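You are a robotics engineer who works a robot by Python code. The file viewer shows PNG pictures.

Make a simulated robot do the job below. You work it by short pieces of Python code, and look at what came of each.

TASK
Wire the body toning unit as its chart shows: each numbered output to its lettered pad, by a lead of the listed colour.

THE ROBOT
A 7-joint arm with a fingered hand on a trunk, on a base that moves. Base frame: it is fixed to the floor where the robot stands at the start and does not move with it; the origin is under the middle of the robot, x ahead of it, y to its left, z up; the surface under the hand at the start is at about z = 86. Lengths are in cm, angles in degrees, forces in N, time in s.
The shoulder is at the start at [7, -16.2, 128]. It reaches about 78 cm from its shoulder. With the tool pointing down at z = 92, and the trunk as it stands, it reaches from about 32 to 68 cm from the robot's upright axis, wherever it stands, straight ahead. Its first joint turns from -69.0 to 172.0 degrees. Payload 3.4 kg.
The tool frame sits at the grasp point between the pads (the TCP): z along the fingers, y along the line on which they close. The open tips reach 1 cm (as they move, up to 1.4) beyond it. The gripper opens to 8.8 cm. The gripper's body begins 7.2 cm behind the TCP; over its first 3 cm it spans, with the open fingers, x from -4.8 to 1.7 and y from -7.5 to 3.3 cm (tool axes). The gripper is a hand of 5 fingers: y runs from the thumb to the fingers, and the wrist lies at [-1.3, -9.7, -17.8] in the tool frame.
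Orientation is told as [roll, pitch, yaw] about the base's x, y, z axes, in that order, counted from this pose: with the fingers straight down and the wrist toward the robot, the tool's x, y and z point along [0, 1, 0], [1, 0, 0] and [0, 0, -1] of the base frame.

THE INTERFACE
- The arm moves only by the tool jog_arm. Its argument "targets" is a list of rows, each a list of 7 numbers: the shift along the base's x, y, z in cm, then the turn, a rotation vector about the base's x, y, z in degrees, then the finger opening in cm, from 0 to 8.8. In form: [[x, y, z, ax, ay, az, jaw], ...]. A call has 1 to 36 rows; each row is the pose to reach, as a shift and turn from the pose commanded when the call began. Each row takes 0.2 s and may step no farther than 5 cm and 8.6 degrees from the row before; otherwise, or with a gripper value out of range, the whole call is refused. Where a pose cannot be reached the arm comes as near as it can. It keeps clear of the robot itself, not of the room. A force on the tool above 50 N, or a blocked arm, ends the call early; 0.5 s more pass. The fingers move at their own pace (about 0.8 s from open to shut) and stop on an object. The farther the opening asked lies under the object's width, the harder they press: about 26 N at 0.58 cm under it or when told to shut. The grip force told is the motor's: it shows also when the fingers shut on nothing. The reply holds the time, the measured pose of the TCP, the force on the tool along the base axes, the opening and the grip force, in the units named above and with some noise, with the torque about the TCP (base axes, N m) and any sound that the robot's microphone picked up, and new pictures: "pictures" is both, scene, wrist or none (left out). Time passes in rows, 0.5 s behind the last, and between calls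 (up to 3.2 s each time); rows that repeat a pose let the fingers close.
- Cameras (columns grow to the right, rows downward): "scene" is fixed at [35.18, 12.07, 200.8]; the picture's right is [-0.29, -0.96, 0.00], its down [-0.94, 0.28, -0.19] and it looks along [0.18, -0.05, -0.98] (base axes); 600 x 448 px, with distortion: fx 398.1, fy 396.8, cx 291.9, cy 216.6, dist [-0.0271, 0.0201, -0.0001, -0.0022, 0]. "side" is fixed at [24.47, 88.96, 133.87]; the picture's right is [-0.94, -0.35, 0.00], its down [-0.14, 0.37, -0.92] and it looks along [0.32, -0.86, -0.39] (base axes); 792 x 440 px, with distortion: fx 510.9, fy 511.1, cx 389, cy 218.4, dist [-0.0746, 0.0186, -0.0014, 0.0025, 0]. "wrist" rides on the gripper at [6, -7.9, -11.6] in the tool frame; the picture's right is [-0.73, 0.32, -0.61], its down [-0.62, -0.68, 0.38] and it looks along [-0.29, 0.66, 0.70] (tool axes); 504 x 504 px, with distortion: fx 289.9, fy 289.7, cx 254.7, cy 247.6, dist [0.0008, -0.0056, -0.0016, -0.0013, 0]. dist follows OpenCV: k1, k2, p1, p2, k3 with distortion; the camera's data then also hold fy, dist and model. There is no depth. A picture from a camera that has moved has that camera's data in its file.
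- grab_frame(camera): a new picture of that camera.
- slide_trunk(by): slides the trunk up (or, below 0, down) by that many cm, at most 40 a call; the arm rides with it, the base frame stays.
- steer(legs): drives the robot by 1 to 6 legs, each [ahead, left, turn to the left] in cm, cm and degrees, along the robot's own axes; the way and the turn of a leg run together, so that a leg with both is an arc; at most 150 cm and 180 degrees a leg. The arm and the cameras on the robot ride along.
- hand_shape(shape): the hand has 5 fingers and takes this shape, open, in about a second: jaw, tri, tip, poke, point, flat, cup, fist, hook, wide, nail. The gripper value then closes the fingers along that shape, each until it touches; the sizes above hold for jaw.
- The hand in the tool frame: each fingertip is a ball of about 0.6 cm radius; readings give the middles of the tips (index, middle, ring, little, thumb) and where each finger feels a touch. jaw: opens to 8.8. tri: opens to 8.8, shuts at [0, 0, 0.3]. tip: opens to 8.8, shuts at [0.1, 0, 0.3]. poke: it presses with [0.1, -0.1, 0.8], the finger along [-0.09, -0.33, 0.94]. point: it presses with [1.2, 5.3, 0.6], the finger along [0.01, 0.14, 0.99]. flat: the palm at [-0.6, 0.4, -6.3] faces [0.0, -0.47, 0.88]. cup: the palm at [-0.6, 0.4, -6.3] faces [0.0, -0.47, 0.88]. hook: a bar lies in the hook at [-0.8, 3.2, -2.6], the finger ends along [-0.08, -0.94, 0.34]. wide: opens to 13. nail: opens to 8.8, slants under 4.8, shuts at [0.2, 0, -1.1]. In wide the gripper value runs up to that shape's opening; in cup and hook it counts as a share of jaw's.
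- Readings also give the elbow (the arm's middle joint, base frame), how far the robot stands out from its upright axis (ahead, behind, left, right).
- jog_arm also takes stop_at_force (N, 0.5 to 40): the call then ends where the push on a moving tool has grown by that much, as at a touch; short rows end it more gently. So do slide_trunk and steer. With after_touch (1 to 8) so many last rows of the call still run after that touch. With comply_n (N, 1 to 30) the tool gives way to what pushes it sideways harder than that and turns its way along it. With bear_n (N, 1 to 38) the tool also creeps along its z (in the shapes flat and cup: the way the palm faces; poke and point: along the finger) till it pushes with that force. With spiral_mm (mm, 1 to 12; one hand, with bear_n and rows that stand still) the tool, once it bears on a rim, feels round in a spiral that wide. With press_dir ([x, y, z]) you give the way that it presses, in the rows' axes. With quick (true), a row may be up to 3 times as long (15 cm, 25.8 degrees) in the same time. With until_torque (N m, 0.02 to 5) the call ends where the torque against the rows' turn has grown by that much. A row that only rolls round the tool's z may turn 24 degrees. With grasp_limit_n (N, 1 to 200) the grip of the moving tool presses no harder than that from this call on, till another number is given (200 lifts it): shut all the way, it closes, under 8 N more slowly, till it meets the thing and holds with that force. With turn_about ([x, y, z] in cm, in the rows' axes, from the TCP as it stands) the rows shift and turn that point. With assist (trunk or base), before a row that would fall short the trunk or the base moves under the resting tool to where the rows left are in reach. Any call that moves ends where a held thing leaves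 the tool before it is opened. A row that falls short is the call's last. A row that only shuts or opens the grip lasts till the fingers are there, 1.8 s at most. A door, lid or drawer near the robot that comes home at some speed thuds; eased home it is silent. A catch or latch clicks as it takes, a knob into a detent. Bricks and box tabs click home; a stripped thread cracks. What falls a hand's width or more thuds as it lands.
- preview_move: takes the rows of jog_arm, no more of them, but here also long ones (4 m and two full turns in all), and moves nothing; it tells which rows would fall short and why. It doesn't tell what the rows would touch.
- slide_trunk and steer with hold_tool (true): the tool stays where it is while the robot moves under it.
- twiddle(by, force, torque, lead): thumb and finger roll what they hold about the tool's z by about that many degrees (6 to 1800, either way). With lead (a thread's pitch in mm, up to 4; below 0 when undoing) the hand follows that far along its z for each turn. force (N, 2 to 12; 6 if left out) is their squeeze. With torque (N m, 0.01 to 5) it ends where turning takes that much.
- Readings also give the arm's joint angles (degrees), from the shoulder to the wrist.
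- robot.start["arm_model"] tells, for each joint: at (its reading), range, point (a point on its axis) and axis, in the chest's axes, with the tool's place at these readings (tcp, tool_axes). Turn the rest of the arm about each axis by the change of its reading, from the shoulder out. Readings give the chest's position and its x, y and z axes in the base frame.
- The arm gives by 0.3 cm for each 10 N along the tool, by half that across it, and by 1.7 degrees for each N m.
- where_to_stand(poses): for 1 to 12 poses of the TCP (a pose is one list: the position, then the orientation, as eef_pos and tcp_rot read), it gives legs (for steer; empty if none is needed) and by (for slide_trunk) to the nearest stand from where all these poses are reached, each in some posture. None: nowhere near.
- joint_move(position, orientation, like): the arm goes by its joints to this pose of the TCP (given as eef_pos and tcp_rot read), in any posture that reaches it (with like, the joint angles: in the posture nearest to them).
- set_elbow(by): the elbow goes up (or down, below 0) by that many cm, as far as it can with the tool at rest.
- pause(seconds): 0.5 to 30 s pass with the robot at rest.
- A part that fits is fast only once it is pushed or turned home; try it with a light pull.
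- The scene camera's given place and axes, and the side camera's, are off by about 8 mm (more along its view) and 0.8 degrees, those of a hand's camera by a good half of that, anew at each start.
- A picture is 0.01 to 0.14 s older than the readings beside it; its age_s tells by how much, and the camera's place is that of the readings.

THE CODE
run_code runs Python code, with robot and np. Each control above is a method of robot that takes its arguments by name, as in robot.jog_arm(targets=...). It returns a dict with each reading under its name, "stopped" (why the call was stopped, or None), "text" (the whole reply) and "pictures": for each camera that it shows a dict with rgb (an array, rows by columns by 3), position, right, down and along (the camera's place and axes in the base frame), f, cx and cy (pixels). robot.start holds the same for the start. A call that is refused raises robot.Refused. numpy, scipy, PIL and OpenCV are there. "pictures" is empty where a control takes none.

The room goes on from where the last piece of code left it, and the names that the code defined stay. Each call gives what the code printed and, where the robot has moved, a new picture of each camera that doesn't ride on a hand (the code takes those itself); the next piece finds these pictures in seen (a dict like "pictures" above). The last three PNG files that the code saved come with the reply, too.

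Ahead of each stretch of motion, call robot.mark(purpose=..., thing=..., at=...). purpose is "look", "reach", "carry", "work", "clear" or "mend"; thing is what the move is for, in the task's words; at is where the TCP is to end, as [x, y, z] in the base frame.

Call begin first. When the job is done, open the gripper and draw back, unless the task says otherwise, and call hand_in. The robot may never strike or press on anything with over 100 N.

Request:
begin()

```text
The code runs in /workdir/runs/start0.
time: 0.0
eef_pos: [38.14, -39.37, 120.63]
tcp_rot: [0.1, 0.1, 0.1]
ft_force: [0.1, -0.1, 0.2]
torque: [0.02, -0.04, -0.03]
finger_gap: 8.75
grip_force: 0.0
shape: jaw
fingertips: [[0.45, 4.9, 0.2], [-0.93, 5.07, 0.34], [-2.34, 5.02, 0.03], [-3.61, 4.76, -1.59], [0.04, -4.9, 0.08]]
joint angles: [-57.1, 81.8, 83.9, 119.4, 85.5, -80.9, 21.4]
elbow: [5.88, -46.74, 126.91]
trunk travel left (down, up): [-76.6, 17.4]
robot x, y, heading: [-0.17, -0.03, -0.1]
stands out: [44.5, 26.1, 26.1, 53.4]
chest position: [-0.02, -0.34, 127.92]
chest axes: [[1.0, 0.0, 0.0001], [0.0, 1.0, 0.0025], [-0.0001, -0.0025, 1.0]]
at 0 s; pictures: scene, side
```

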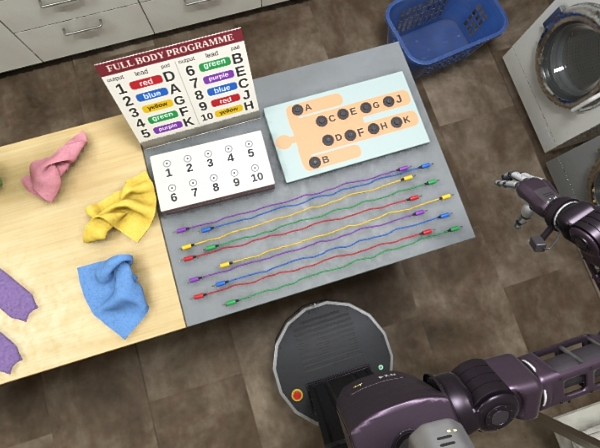

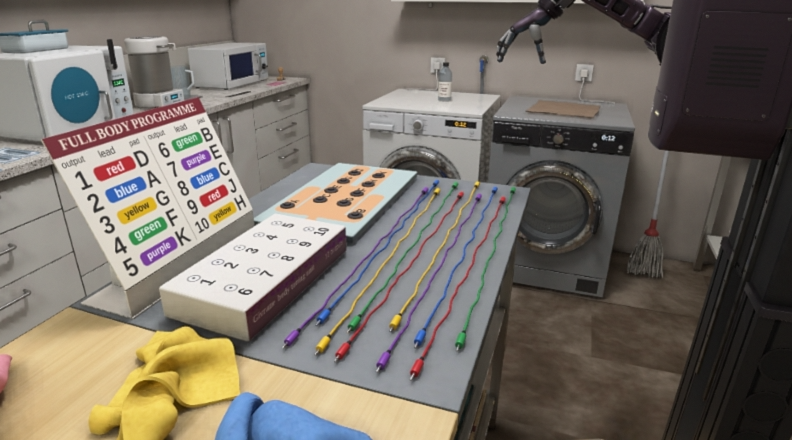

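```python
import cv2, json
from PIL import Image
print(robot.start.keys())
for k,v in robot.start.items():
    if k not in('pictures','text'): print(k, v)
for k,p in robot.start['pictures'].items():
    print(k,{a:b for a,b in p.items() if a!='rgb'})
def crop(rgb,box,s,name):
    im=Image.fromarray(np.asarray(rgb).astype(np.uint8)).crop(box)
    im=im.resize((im.width*s,im.height*s),Image.BICUBIC); im.save(name); 
P=robot.start['pictures']
crop(P['scene']['rgb'],(85,20,285,220),5,'a.png')
crop(P['scene']['rgb'],(250,60,480,260),5,'b.png')
crop(P['side']['rgb'],(230,150,530,400),4,'c.png')
```

```text
dict_keys(['stopped', 'text', 'time', 'eef_pos', 'tcp_rot', 'ft_force', 'torque', 'finger_gap', 'grip_force', 'shape', 'fingertips', 'joint angles', 'elbow', 'trunk travel left (down, up)', 'robot x, y, heading', 'stands out', 'chest position', 'chest axes', 'pictures', 'arm_model'])
stopped None
time 0.0
eef_pos [38.14, -39.37, 120.63]
tcp_rot [0.1, 0.1, 0.1]
ft_force [0.1, -0.1, 0.2]
torque [0.02, -0.04, -0.03]
finger_gap 8.75
grip_force 0.0
shape jaw
fingertips [[0.45, 4.9, 0.2], [-0.93, 5.07, 0.34], [-2.34, 5.02, 0.03], [-3.61, 4.76, -1.59], [0.04, -4.9, 0.08]]
joint angles [-57.1, 81.8, 83.9, 119.4, 85.5, -80.9, 21.4]
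elbow [5.88, -46.74, 126.91]
trunk travel left (down, up) [-76.6, 17.4]
robot x, y, heading [-0.17, -0.03, -0.1]
stands out [44.5, 26.1, 26.1, 53.4]
chest position [-0.02, -0.34, 127.92]
chest axes [[1.0, 0.0, 0.0001], [0.0, 1.0, 0.0025], [-0.0001, -0.0025, 1.0]]
arm_model {'at': [-57.05, 81.8, 83.91, 119.37, 85.5, -80.92, 21.42], 'range': [[-66.0, 170.0], [-23.0, 147.0], [-147.0, 147.0], [2.0, 144.0], [-164.0, 164.0], [-81.0, 81.0], [-172.0, 172.0]], 'point': [[7.01, -9.2, 0.02], [7.01, -15.85, 0.04], [5.9, -25.03, -0.66], [5.83, -46.84, -1.01], [13.7, -46.46, 2.99], [28.41, -40.02, 10.55], [31.72, -40.03, 6.15]], 'axis': [[0.0, -1.0, 0.0025], [-0.5438, 0.0021, 0.8392], [-0.1198, -0.99, -0.0752], [-0.4525, -0.013, 0.8916], [0.8288, 0.3629, 0.4259], [0.2925, -0.9299, 0.223], [0.6018, -0.0022, -0.7987]], 'slides': [False, False, False, False, False, False, False], 'tcp': [38.09, -38.81, -7.24], 'tool_axes': [[-0.0009, 1.0, -0.0034], [1.0, 0.0009, -0.0001], [-0.0001, -0.0034, -1.0]]}
scene {'position': array([ 35.18,  12.07, 200.8 ]), 'right': array([-0.2897, -0.9571,  0.    ]), 'down': array([-0.9404,  0.2846, -0.1861]), 'along': array([ 0.1781, -0.0539, -0.9825]), 'f': 398.1, 'cx': 291.9, 'cy': 216.6, 'fy': 396.8, 'dist': array([-0.0271,  0.0201, -0.0001, -0.0022,  0.    ]), 'model': 'radial', 'age_s': 0.067}
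wrist {'position': array([ 30.16, -33.31, 132.11]), 'right': array([ 0.3217, -0.7265,  0.6072]), 'down': array([-0.6813, -0.6229, -0.3845]), 'along': array([ 0.6576, -0.29  , -0.6954]), 'f': 289.9, 'cx': 254.7, 'cy': 247.6, 'fy': 289.7, 'dist': array([ 0.0008, -0.0056, -0.0016, -0.0013,  0.    ]), 'model': 'radial', 'age_s': 0.05}
side {'position': array([ 24.47,  88.96, 133.87]), 'right': array([-0.9356, -0.3531,  0.    ]), 'down': array([-0.139 ,  0.3683, -0.9193]), 'along': array([ 0.3245, -0.8601, -0.3936]), 'f': 510.9, 'cx': 389.0, 'cy': 218.4, 'fy': 511.1, 'dist': array([-0.0746,  0.0186, -0.0014,  0.0025,  0.    ]), 'model': 'radial', 'age_s': 0.067}
at 0 s; pictures: a.png, b.png, c.png
```

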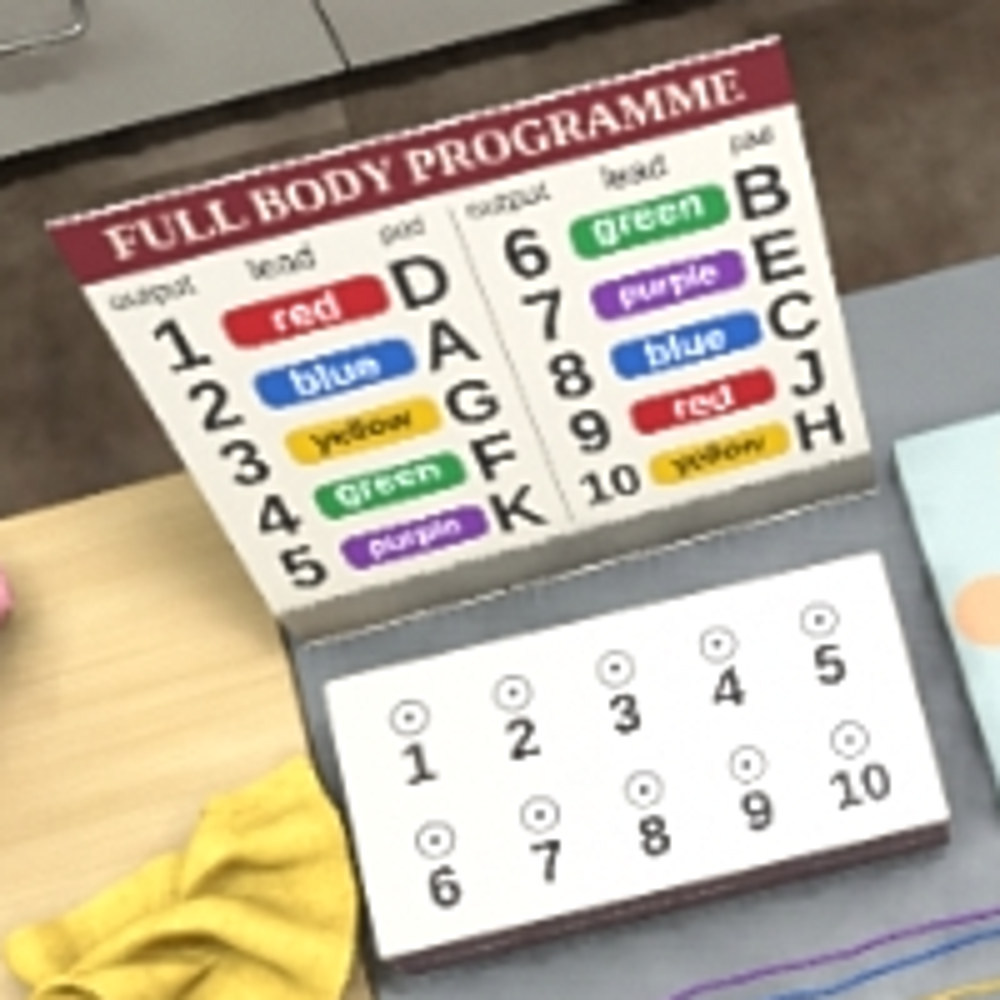

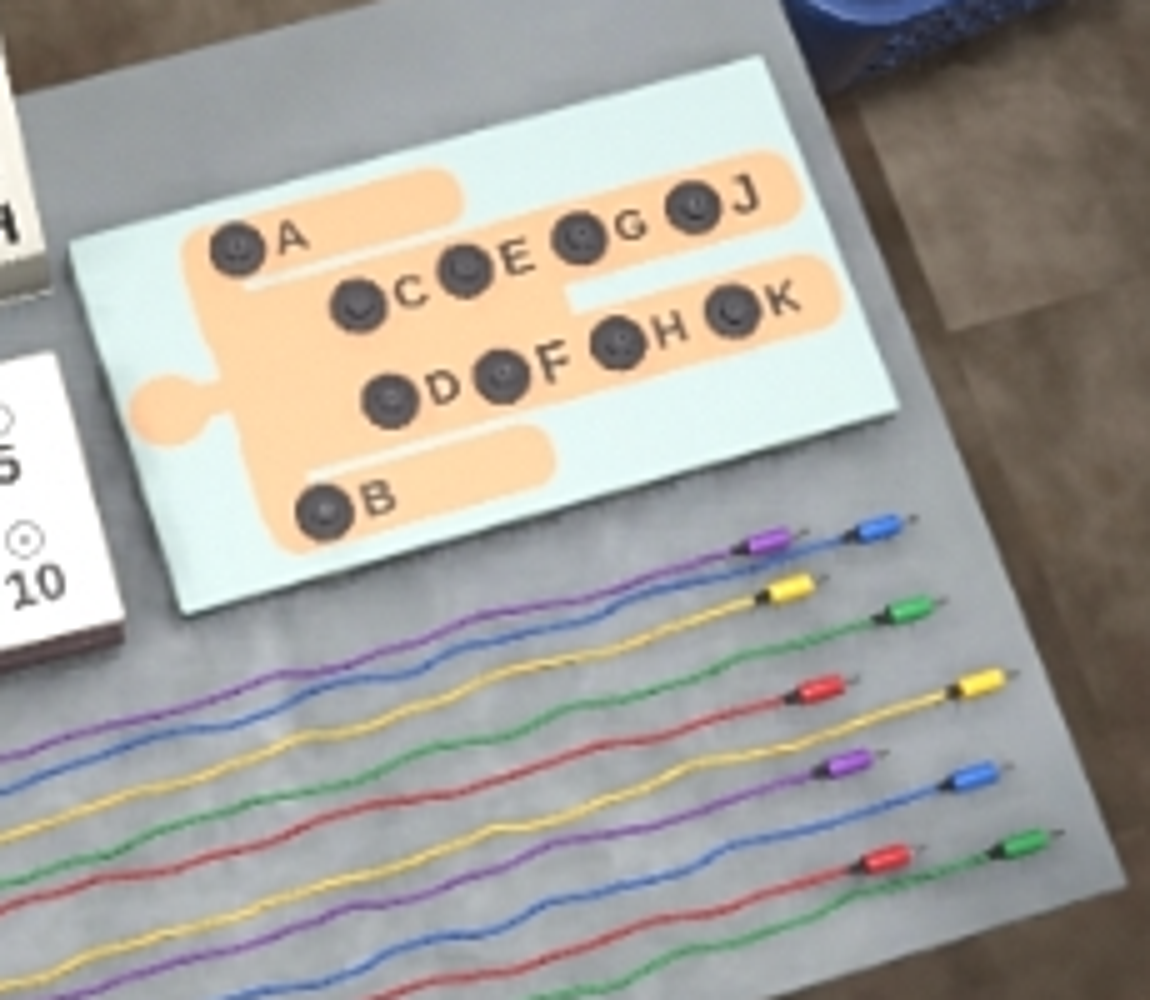

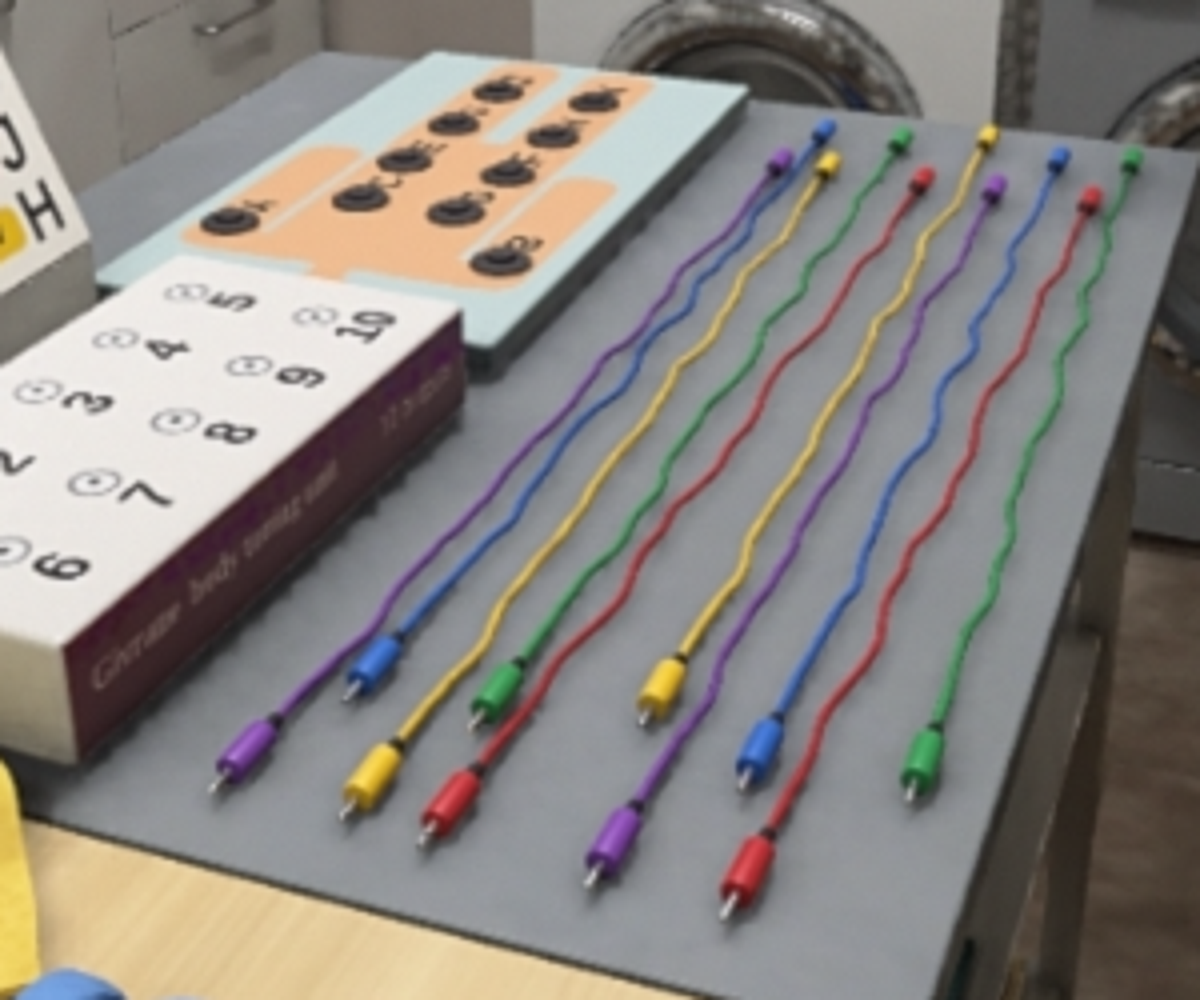

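```python
def avg(cam,n=8):
    ims=[];p=None
    for i in range(n):
        r=robot.grab_frame(camera=cam); p=r['pictures'][cam]; ims.append(np.asarray(p['rgb']).astype(np.float32))
    p=dict(p); p['rgb']=np.mean(ims,0); return p
r=robot.grab_frame(camera='wrist'); print(r.keys()); print(r['text'])
S0=avg('scene',10); D0=avg('side',10); W0=avg('wrist',4)
crop(W0['rgb'],(0,0,504,504),2,'a.png')
crop(S0['rgb'],(160,200,280,320),8,'b.png')
crop(S0['rgb'],(370,140,490,260),8,'c.png')
```

```text
dict_keys(['stopped', 'text', 'taken', 'pictures'])
taken
at 0 s; pictures: a.png, b.png, c.png
```

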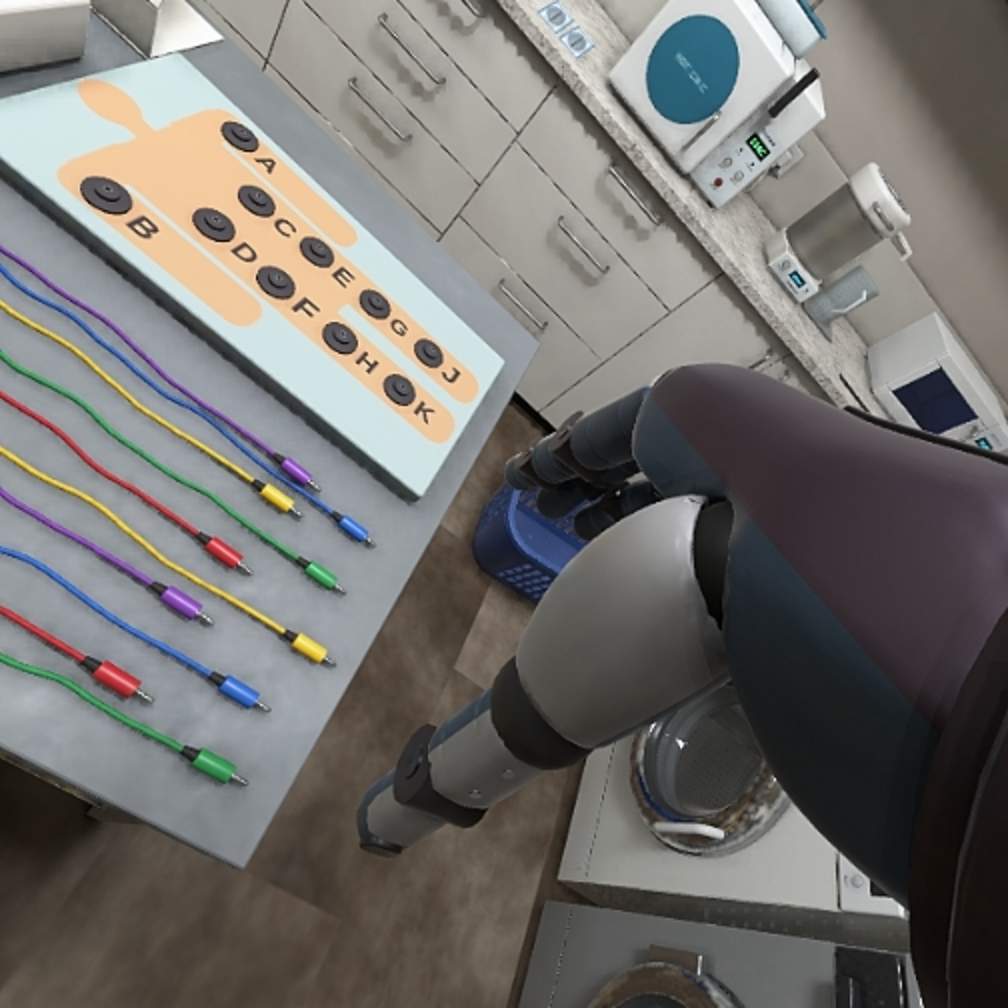

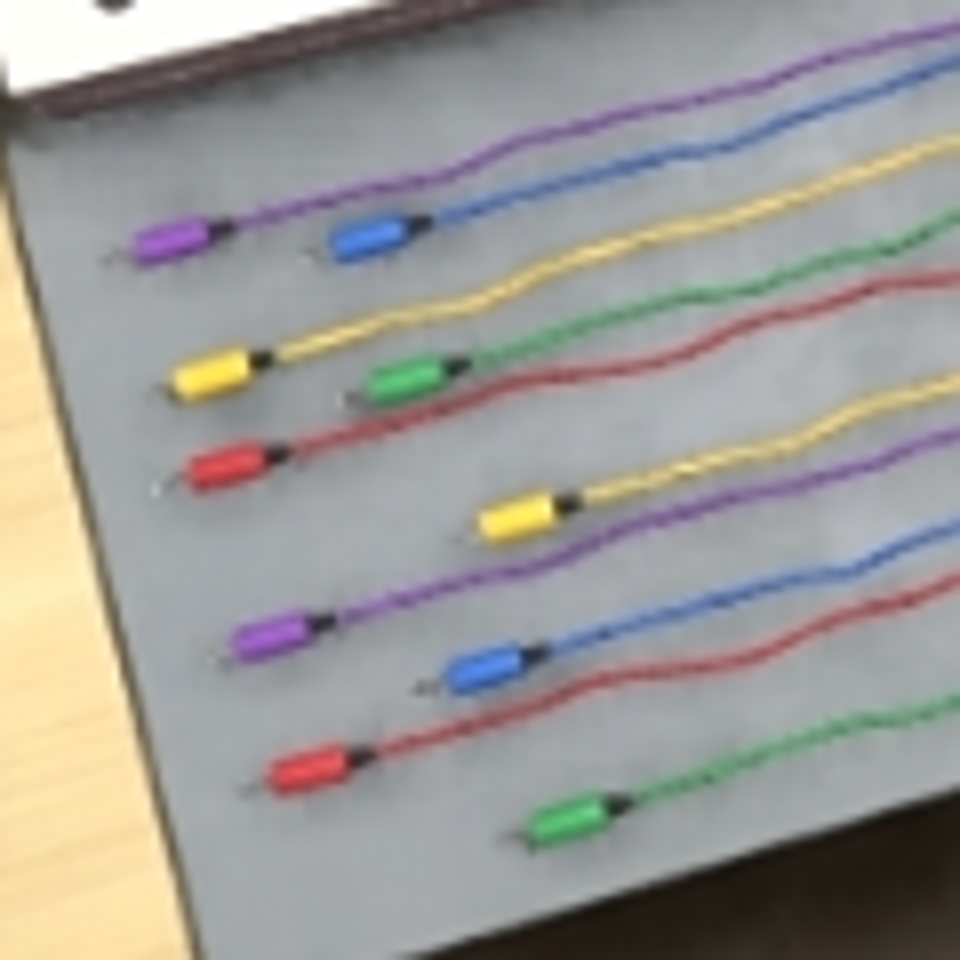

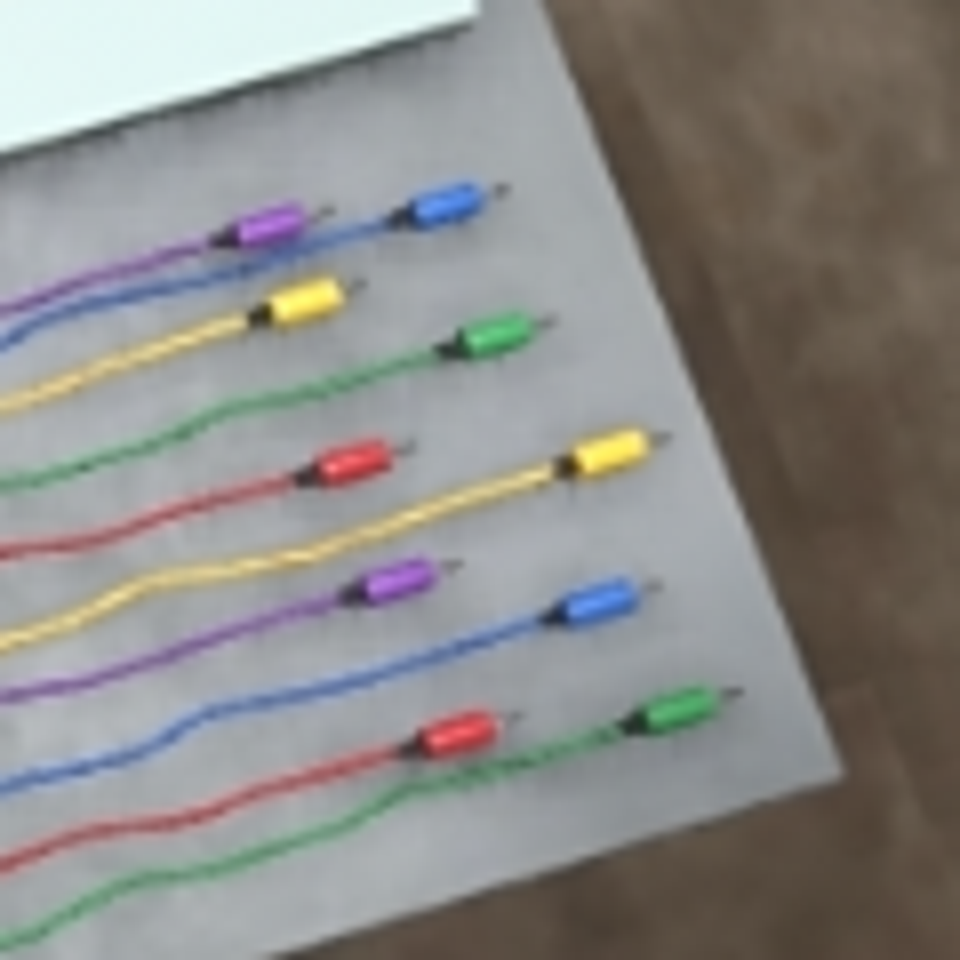

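```python
from scipy.spatial.transform import Rotation as Rot
from scipy.optimize import least_squares
def camR(p):
    M=np.array([p['right'],p['down'],p['along']],float)
    u,s,vt=np.linalg.svd(M); return u@vt
def camK(p): return np.array([[p['f'],0,p['cx']],[0,p['fy'],p['cy']],[0,0,1.]])
def proj(p,X):
    X=np.atleast_2d(np.asarray(X,float)); Y=(X-p['position'])@camR(p).T
    x=Y[:,0]/Y[:,2]; y=Y[:,1]/Y[:,2]; k1,k2,p1,p2,k3=p['dist']; r2=x*x+y*y
    g=1+k1*r2+k2*r2**2+k3*r2**3
    xd=x*g+2*p1*x*y+p2*(r2+2*x*x); yd=y*g+p1*(r2+2*y*y)+2*p2*x*y
    return np.c_[p['f']*xd+p['cx'],p['fy']*yd+p['cy']]
def ray(p,uv):
    uv=np.atleast_2d(np.asarray(uv,float))
    n=cv2.undistortPoints(uv.reshape(-1,1,2),camK(p),np.asarray(p['dist'],float)).reshape(-1,2)
    d=np.c_[n,np.ones(len(n))]@camR(p); return d/np.linalg.norm(d,axis=1)[:,None]
def onz(p,uv,z):
    d=ray(p,uv); t=(z-p['position'][2])/d[:,2]; return p['position']+d*t[:,None]
def tri(obs):
    A=np.zeros((3,3));b=np.zeros(3)
    for p,uv in obs:
        d=ray(p,uv)[0]; M=np.eye(3)-np.outer(d,d); A+=M;b+=M@p['position']
    return np.linalg.solve(A,b)
def un(pt,x0,y0,s): return ((pt[0]+.5)/s-.5+x0,(pt[1]+.5)/s-.5+y0)
np.set_printoptions(precision=2,suppress=True,linewidth=160)
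names=['P1','B1','Y1','G1','R1','Y2','P2','B2','R2','G2']
OB={'scene':{},'side':{},'wrist':{}}
for n,pt in zip(names,[(172,241),(370,238),(211,375),(405,380),(226,467),(517,516),(272,637),(486,669),(309,771),(568,821)]): OB['scene'][n+'L']=un(pt,160,200,8)
for n,pt in zip(names,[(269,225),(447,205),(307,301),(497,336),(353,463),(611,452),(398,581),(600,603),(458,735),(680,708)]): OB['scene'][n+'R']=un(pt,370,140,8)
for n,pt in zip(names,[(247,749),(374,665),(372,777),(497,692),(450,804),(661,688),(614,842),(759,748),(747,872),(923,763)]): OB['side'][n+'L']=un(pt,230,150,4)
for n,pt in zip(names,[(779,161),(823,131),(828,165),(900,140),(921,180),(987,138),(994,187),(1058,158),(1090,199),(1131,159)]): OB['side'][n+'R']=un(pt,230,150,4)
for n,pt in zip(names,[(295,471),(353,529),(277,498),(321,575),(224,553),(309,648),(181,602),(238,691),(117,679),(213,765)]): OB['wrist'][n+'R']=un(pt,0,0,2)
for n,pt in zip('ABCDEFGHJK',[(237,248),(324,511),(358,304),(390,400),(465,269),(502,375),(579,237),(618,342),(693,206),(732,310)]): OB['scene'][n]=un(pt,250,60,5)
for n,pt in zip('ABCDEFGHJK',[(230,215),(502,255),(360,192),(456,206),(404,154),(509,167),(454,117),(554,130),(499,86),(594,96)]): OB['side'][n]=un(pt,230,150,4)
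for n,pt in zip('ABCDEFGHJK',[(241,132),(107,189),(257,196),(215,219),(318,247),(277,278),(376,299),(342,333),(431,349),(401,385)]): OB['wrist'][n]=un(pt,0,0,2)
for n,pt in zip(range(1,11),[(409,717),(513,692),(616,667),(717,643),(819,619),(435,839),(540,814),(644,789),(747,764),(849,739)]): OB['scene'][str(n)]=un(pt,85,20,5)
for n,pt in zip([3,4,5,7,8,9,10],[(38,390),(116,339),(186,292),(94,482),(175,420),(249,365),(315,316)]): OB['side'][str(n)]=un(pt,230,150,4)
CAM={'scene':S0,'side':D0,'wrist':W0}
for n in OB['scene']:
    obs=[(CAM[c],OB[c][n]) for c in OB if n in OB[c]]
    if len(obs)>1:
        X=tri(obs); print(n,X,[ (proj(p,X)[0]-uv).round(1).tolist() for p,uv in obs])
crop(D0['rgb'],(150,200,360,350),5,'a.png')
crop(W0['rgb'],(0,200,200,400),5,'b.png')
crop(W0['rgb'],(20,30,260,270),4,'c.png')
```

```text
P1L [60.21 36.87 88.94] [[1.7, 2.1], [-5.1, -1.2]]
B1L [58.37 30.18 88.83] [[1.5, 2.0], [-4.3, -1.0]]
Y1L [55.14 36.73 88.97] [[1.6, 2.2], [-5.2, -1.2]]
G1L [53.06 30.29 88.94] [[1.4, 2.0], [-4.5, -0.9]]
R1L [51.87 37.06 88.91] [[1.5, 2.2], [-5.1, -1.1]]
Y2L [47.31 27.81 88.92] [[1.2, 2.1], [-4.4, -0.8]]
P2L [45.68 37.02 88.97] [[1.3, 2.2], [-5.1, -1.0]]
B2L [42.55 30.24 89.01] [[1.0, 1.9], [-4.1, -0.7]]
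R2L [40.9  36.97 89.02] [[1.1, 2.1], [-4.9, -0.9]]
G2L [36.75 28.93 88.92] [[0.9, 1.9], [-4.1, -0.6]]
P1R [ 59.9  -31.91  87.02] [[5.5, 0.3], [1.0, 4.2], [-0.8, -9.5]]
B1R [ 58.73 -38.74  87.06] [[5.9, 0.0], [1.4, 3.9], [-1.4, -9.7]]
Y1R [ 56.67 -32.23  87.11] [[5.5, 0.3], [1.0, 4.0], [-1.0, -9.8]]
G1R [ 53.33 -38.69  87.19] [[6.0, 0.2], [1.5, 3.6], [-1.7, -10.5]]
R1R [ 50.3  -31.83  87.09] [[5.9, 0.4], [1.3, 4.0], [-1.4, -11.3]]
Y2R [ 47.84 -41.09  87.36] [[6.1, 0.5], [1.7, 3.2], [-1.6, -11.8]]
P2R [ 45.57 -31.8   87.33] [[6.0, 0.5], [1.4, 3.7], [-1.4, -12.3]]
B2R [ 42.6  -38.52  87.56] [[6.0, 0.6], [1.8, 3.0], [-1.5, -13.0]]
R2R [ 39.53 -31.9   87.43] [[6.2, 0.7], [1.5, 3.3], [-1.6, -13.9]]
G2R [ 38.05 -39.85  87.76] [[6.2, 0.8], [1.9, 2.5], [-1.7, -14.6]]
A [86.33 -6.44 89.05] [[4.4, -0.2], [-0.9, 4.3], [-1.4, -7.2]]
B [68.76 -6.42 89.09] [[4.6, 0.3], [-0.9, 4.5], [-1.9, -8.8]]
C [ 80.75 -12.37  89.05] [[4.6, -0.2], [-0.5, 4.4], [-1.3, -7.6]]
D [ 74.35 -12.35  89.07] [[4.7, -0.1], [-0.6, 4.4], [-1.8, -7.9]]
E [ 81.16 -19.33  89.05] [[4.7, -0.6], [-0.1, 4.3], [-1.4, -7.2]]
F [ 73.93 -19.35  89.09] [[5.1, -0.3], [-0.2, 4.5], [-1.6, -8.0]]
G [ 81.12 -26.72  89.15] [[5.1, -0.7], [0.1, 4.2], [-1.5, -7.1]]
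H [ 73.96 -26.77  89.12] [[5.3, -0.5], [0.0, 4.2], [-1.8, -7.6]]
J [ 81.16 -34.23  89.04] [[5.5, -0.9], [0.3, 4.0], [-1.9, -6.8]]
K [ 73.95 -34.15  89.13] [[5.6, -0.6], [0.5, 4.2], [-1.7, -7.7]]
3 [78.28 23.27 94.08] [[1.6, 1.7], [-3.5, -1.0]]
4 [78.02 17.49 94.09] [[1.4, 1.6], [-3.1, -0.9]]
5 [77.81 11.65 94.09] [[1.2, 1.4], [-2.6, -0.8]]
7 [71.14 29.46 94.07] [[1.7, 1.8], [-4.1, -1.1]]
8 [70.92 23.62 94.1 ] [[1.4, 1.7], [-3.4, -0.9]]
9 [70.67 17.78 94.12] [[1.3, 1.6], [-3.1, -0.8]]
10 [70.46 11.97 94.11] [[1.2, 1.5], [-2.8, -0.7]]
at 0 s; pictures: a.png, b.png, c.png
```

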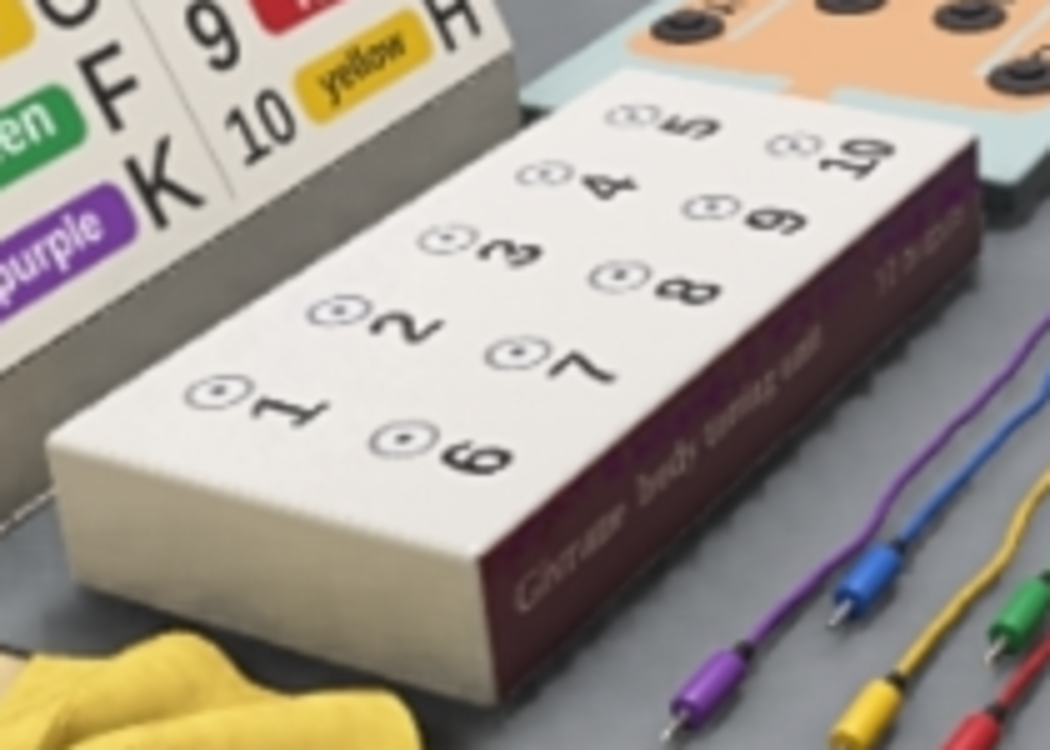

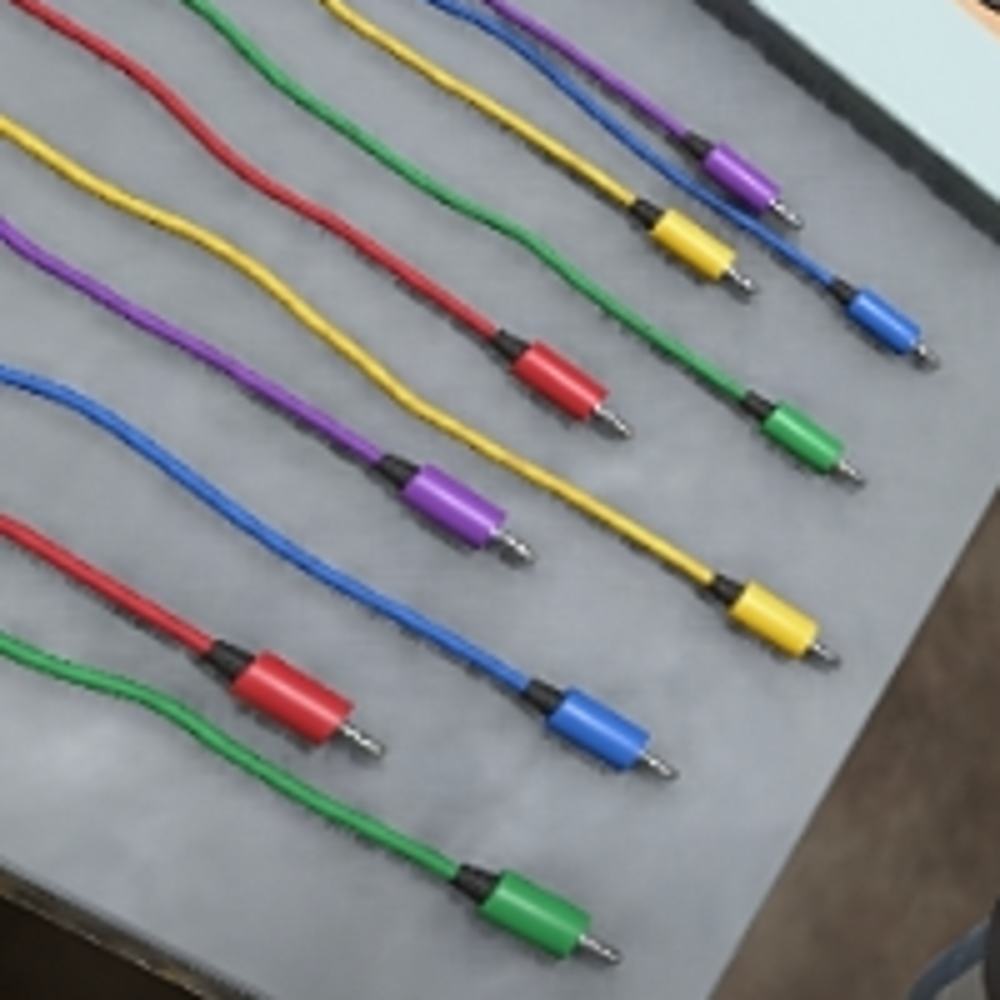

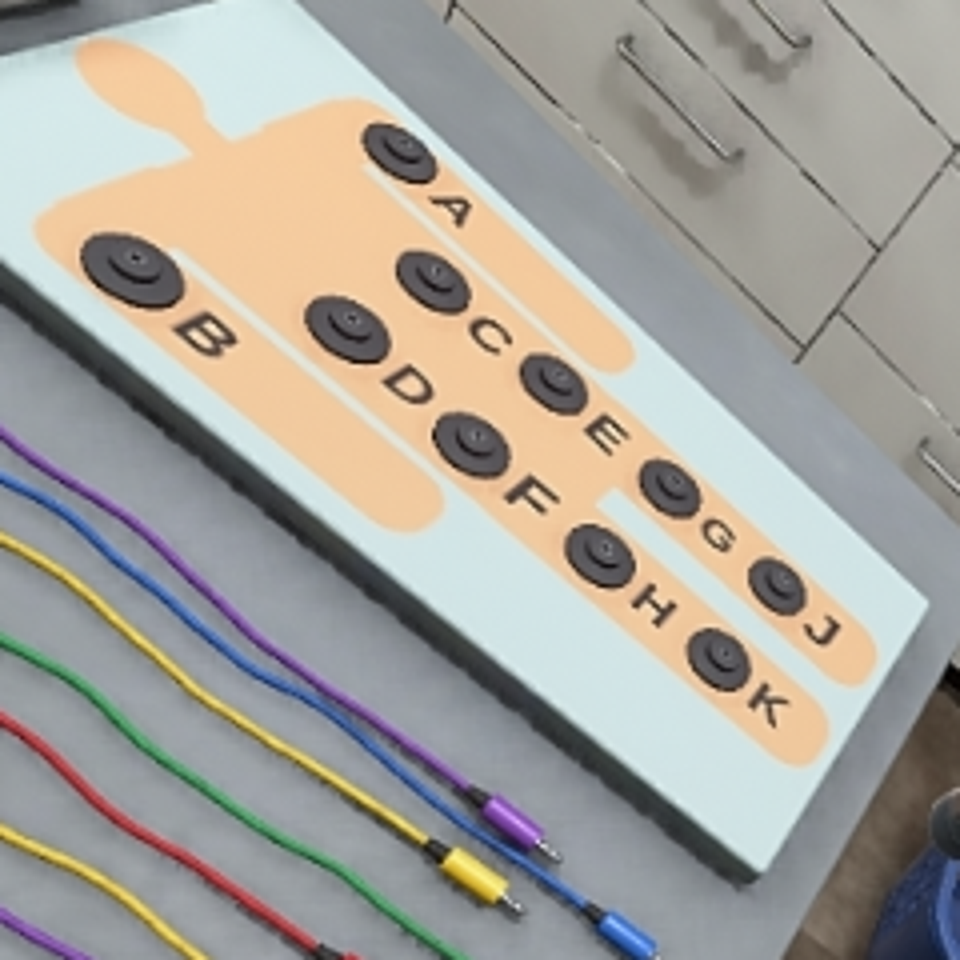

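```python
robot.mark(purpose='reach',thing='plug of the first lead',at=[60,37,87])
r=robot.hand_shape(shape='tip'); print(r['text'])
D1=avg('side',8); S1=avg('scene',8); W1=avg('wrist',2)
crop(D1['rgb'],(480,0,620,90),8,'a.png')
crop(S1['rgb'],(480,150,600,270),8,'b.png')
crop(W1['rgb'],(0,0,504,504),2,'c.png')
```

```text
time: 0.9
eef_pos: [38.15, -39.4, 120.59]
tcp_rot: [0.1, 0.1, 0.0]
ft_force: [-0.1, -0.8, 0.2]
torque: [-0.02, 0.01, 0.01]
finger_gap: 8.82
grip_force: 0.0
shape: tip
fingertips: [[0.1, 4.9, 0.2], [-0.71, -0.33, -3.54], [-2.09, -0.63, -4.19], [-3.1, -0.77, -4.61], [0.04, -4.9, 0.08]]
joint angles: [-57.1, 81.8, 83.8, 119.3, 85.5, -80.8, 21.3]
elbow: [5.88, -46.74, 126.91]
trunk travel left (down, up): [-76.6, 17.4]
robot x, y, heading: [-0.17, -0.03, -0.1]
stands out: [43.8, 26.1, 26.1, 53.4]
chest position: [-0.03, -0.35, 127.92]
chest axes: [[1.0, 0.0, 0.0001], [0.0, 1.0, 0.0025], [-0.0001, -0.0025, 1.0]]
at 1 s; pictures: scene, side, a.png, b.png, c.png
```

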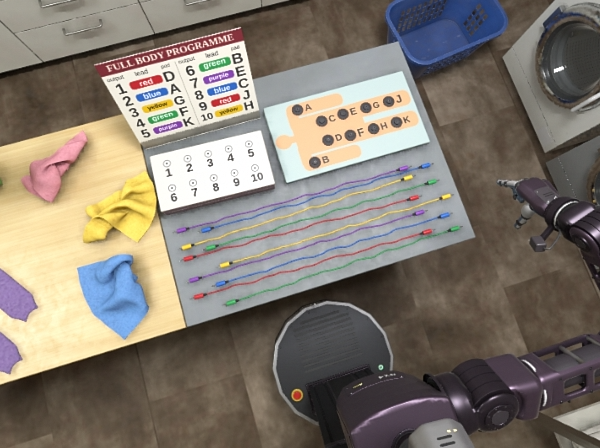

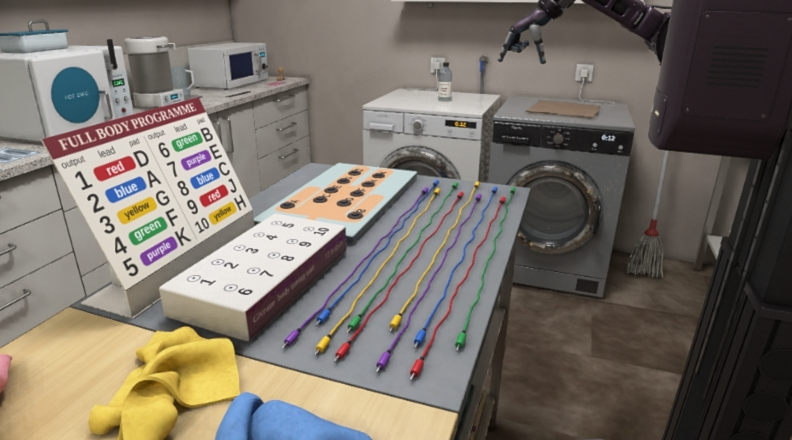

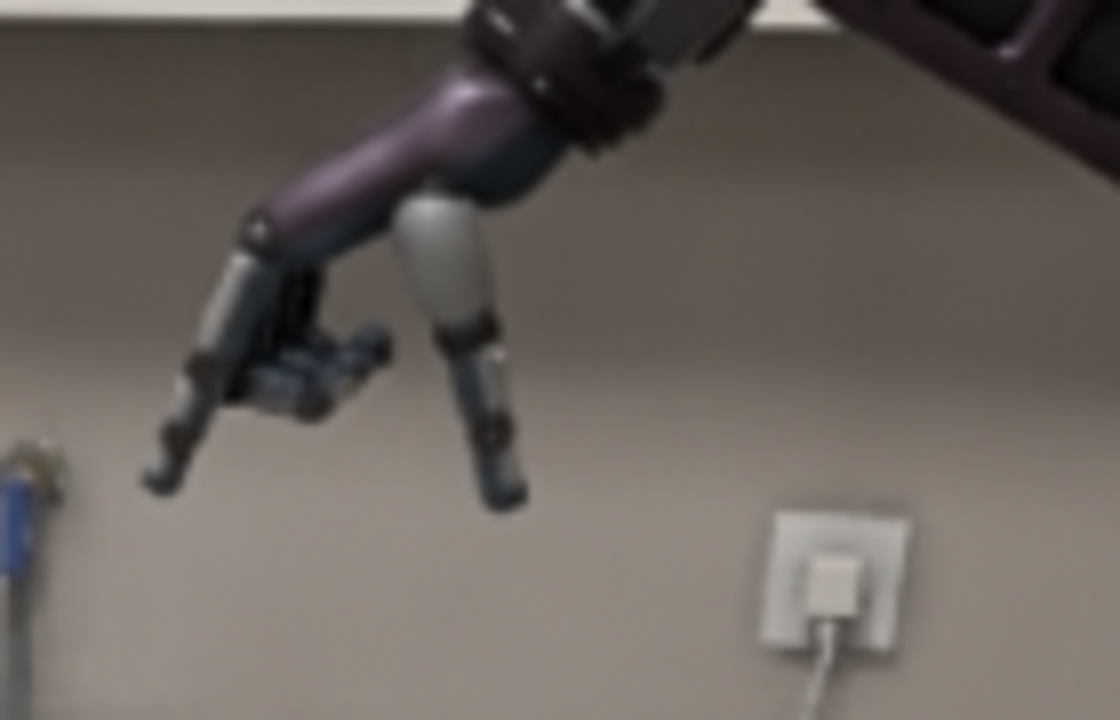

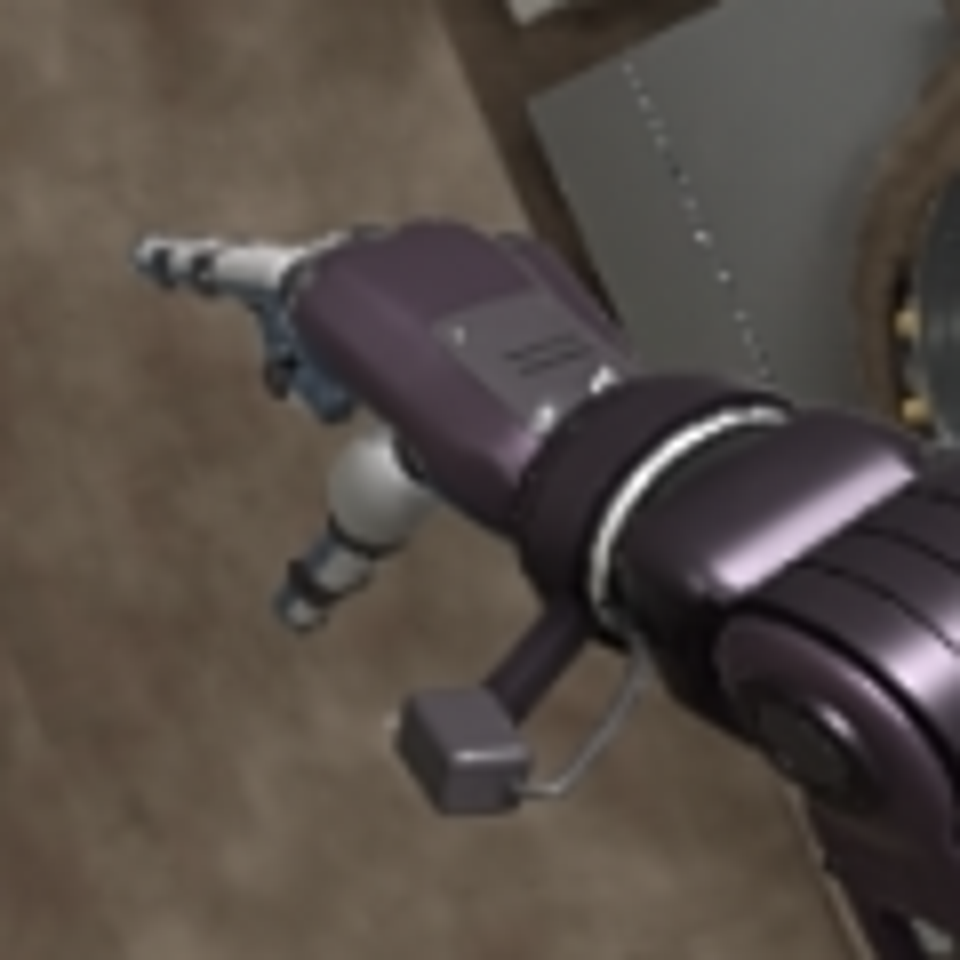

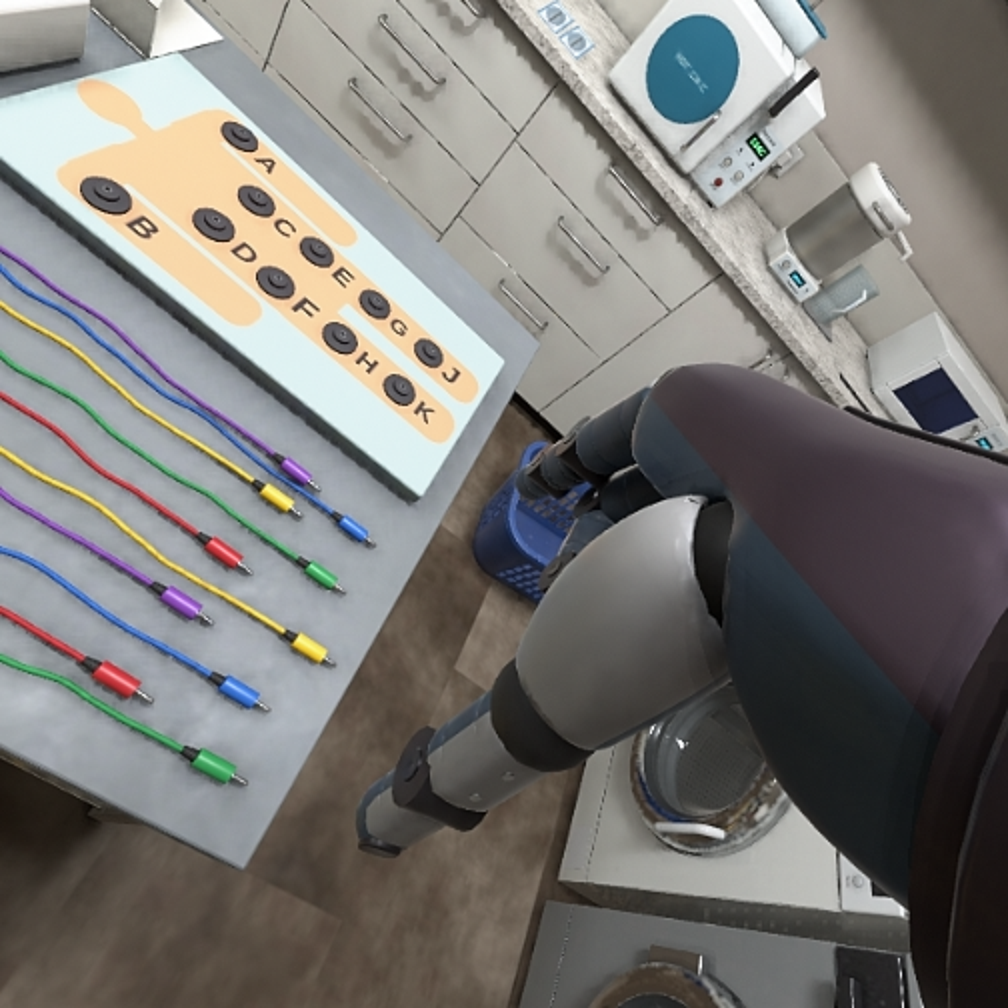

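```python
for n,pt in zip(range(1,11),[(217,391),(337,310),(446,239),(545,174),(634,114),(404,439),(517,352),(619,275),(710,207),(794,145)]): OB['side'][str(n)]=un(pt,150,200,5)
for n,pt in zip('ABCDEFGHJK',[(405,144),(136,258),(436,271),(351,319),(557,373),(475,435),(674,479),(603,546),(781,577),(724,652)]): OB['wrist'][n]=un(pt,20,30,4)
for n,pt in zip(names,[(741,177),(884,321),(693,244),(803,438),(560,381),(772,619),(453,505),(596,729),(293,698),(534,913)]): OB['wrist'][n+'R']=un(pt,0,200,5)
def pert(p,d):
    q=dict(p); R=Rot.from_rotvec(np.radians(d[3:6])).as_matrix(); M=camR(p)@R.T
    q['right'],q['down'],q['along']=M; q['position']=np.array(p['position'])+d[:3]; return q
keys=list(OB['scene'].keys())
def grp(n): return 0 if n[-1] in 'LR' and len(n)==3 else (1 if n.isdigit() else 2)
X0=np.array([onz(S0,OB['scene'][n],[86.7,92,89][grp(n)])[0] for n in keys])
def res(v):
    cams={c:pert(CAM[c],v[6*i:6*i+6]) for i,c in enumerate(CAM)}
    z=v[18:21]; xy=v[21:].reshape(-1,2); out=[]
    X=np.c_[xy,[z[grp(n)] for n in keys]]
    for c in cams:
        idx=[i for i,n in enumerate(keys) if n in OB[c]]
        e=proj(cams[c],X[idx])-np.array([OB[c][keys[i]] for i in idx])
        if c=='scene': e=e*np.array([0.2 if grp(keys[i])==2 else 1 for i in idx])[:,None]
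        out+=list(e.ravel()/0.3)
    out+=list(v[0:3]/.8)+list(v[3:6]/.7)+list(v[6:9]/.8)+list(v[9:12]/.7)+list(v[12:15]/.4)+list(v[15:18]/.5)
    out.append((z[0]-86.7)/0.5)
    return np.array(out)
s=least_squares(res,np.r_[np.zeros(18),86.7,92,89,X0[:,:2].ravel()])
print(s.cost,s.x[:18].reshape(3,6),s.x[18:21])
PT={n:np.r_[s.x[21:].reshape(-1,2)[i],s.x[18+grp(n)]] for i,n in enumerate(keys)}
for n in keys: print(n,PT[n])
dCAM={c:s.x[6*i:6*i+6] for i,c in enumerate(CAM)}
Sc=pert(S0,dCAM['scene']); Dc=pert(D0,dCAM['side']); Wc=pert(W0,dCAM['wrist'])
print('pin tip, body front, body back, boot end',onz(Wc,[un(p,0,200,5) for p in [(616,957),(579,936),(490,893),(457,874)]],s.x[18]))
print('width',onz(Wc,[un(p,0,200,5) for p in [(547,891),(519,935)]],s.x[18]))
print('table corners',onz(Sc,[(475,237),(187,327),(398,42)],86))
print('unit',onz(Sc,[un(p,85,20,5) for p in [(325,683),(881,552),(948,820),(381,958)]],s.x[19]))
for a,b in [((95,63),(41,141)),((241,27),(200,96)),((141,142),(125,288)),((259,111),(252,208))]:
    print('chart',tri([(Sc,a),(Dc,b)]))
crop(D0['rgb'],(430,200,730,440),4,'a.png')
```

```text
15.709278871361866 [[-0.57 -0.57  0.03 -0.71  0.67 -0.16]
 [ 0.05  0.35 -0.45  0.22  0.22 -0.82]
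 [ 0.13  0.05  0.01  0.38  0.33  0.4 ]] [86.85 92.26 89.01]
P1L [59.45 35.41 86.85]
B1L [57.49 28.68 86.85]
Y1L [54.31 35.27 86.85]
G1L [52.14 28.72 86.85]
R1L [50.98 35.66 86.85]
Y2L [46.24 26.22 86.85]
P2L [44.7  35.6  86.85]
B2L [41.47 28.66 86.85]
R2L [39.84 35.53 86.85]
G2L [35.51 27.4  86.85]
P1R [ 58.49 -32.55  86.85]
B1R [ 57.34 -39.36  86.85]
Y1R [ 55.29 -32.84  86.85]
G1R [ 51.99 -39.4   86.85]
R1R [ 48.97 -32.49  86.85]
Y2R [ 46.55 -41.86  86.85]
P2R [ 44.29 -32.55  86.85]
B2R [ 41.32 -39.41  86.85]
R2R [ 38.25 -32.72  86.85]
G2R [ 36.77 -40.87  86.85]
A [84.69 -7.15 89.01]
B [67.33 -7.15 89.01]
C [ 79.13 -13.01  89.01]
D [ 72.81 -13.05  89.01]
E [ 79.54 -19.9   89.01]
F [ 72.39 -19.99  89.01]
G [ 79.52 -27.35  89.01]
H [ 72.38 -27.33  89.01]
J [ 79.45 -34.66  89.01]
K [ 72.39 -34.82  89.01]
1 [78.1  33.63 92.26]
2 [77.87 27.66 92.26]
3 [77.59 21.71 92.26]
4 [77.28 15.78 92.26]
5 [77.02  9.79 92.26]
6 [70.65 33.92 92.26]
7 [70.43 27.96 92.26]
8 [70.17 22.01 92.26]
9 [69.91 16.1  92.26]
10 [69.62 10.15 92.26]
pin tip, body front, body back, boot end [[ 36.82 -43.35  86.85]
 [ 36.83 -42.2   86.85]
 [ 36.68 -39.63  86.85]
 [ 36.69 -38.65  86.85]]
width [[ 37.35 -40.82  86.85]
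 [ 36.19 -40.87  86.85]]
table corners [[ 32.52 -46.17  86.  ]
 [ 32.49  40.85  86.  ]
 [ 99.01 -45.89  86.  ]]
unit [[81.4  37.7  92.26]
 [79.94  5.28 92.26]
 [63.47  6.15 92.26]
 [64.94 38.42 92.26]]
chart [ 97.99  39.27 114.6 ]
chart [ 96.91   3.74 115.21]
chart [86.78 39.36 91.62]
chart [86.21  4.22 91.86]
at 1 s; pictures: a.png
```

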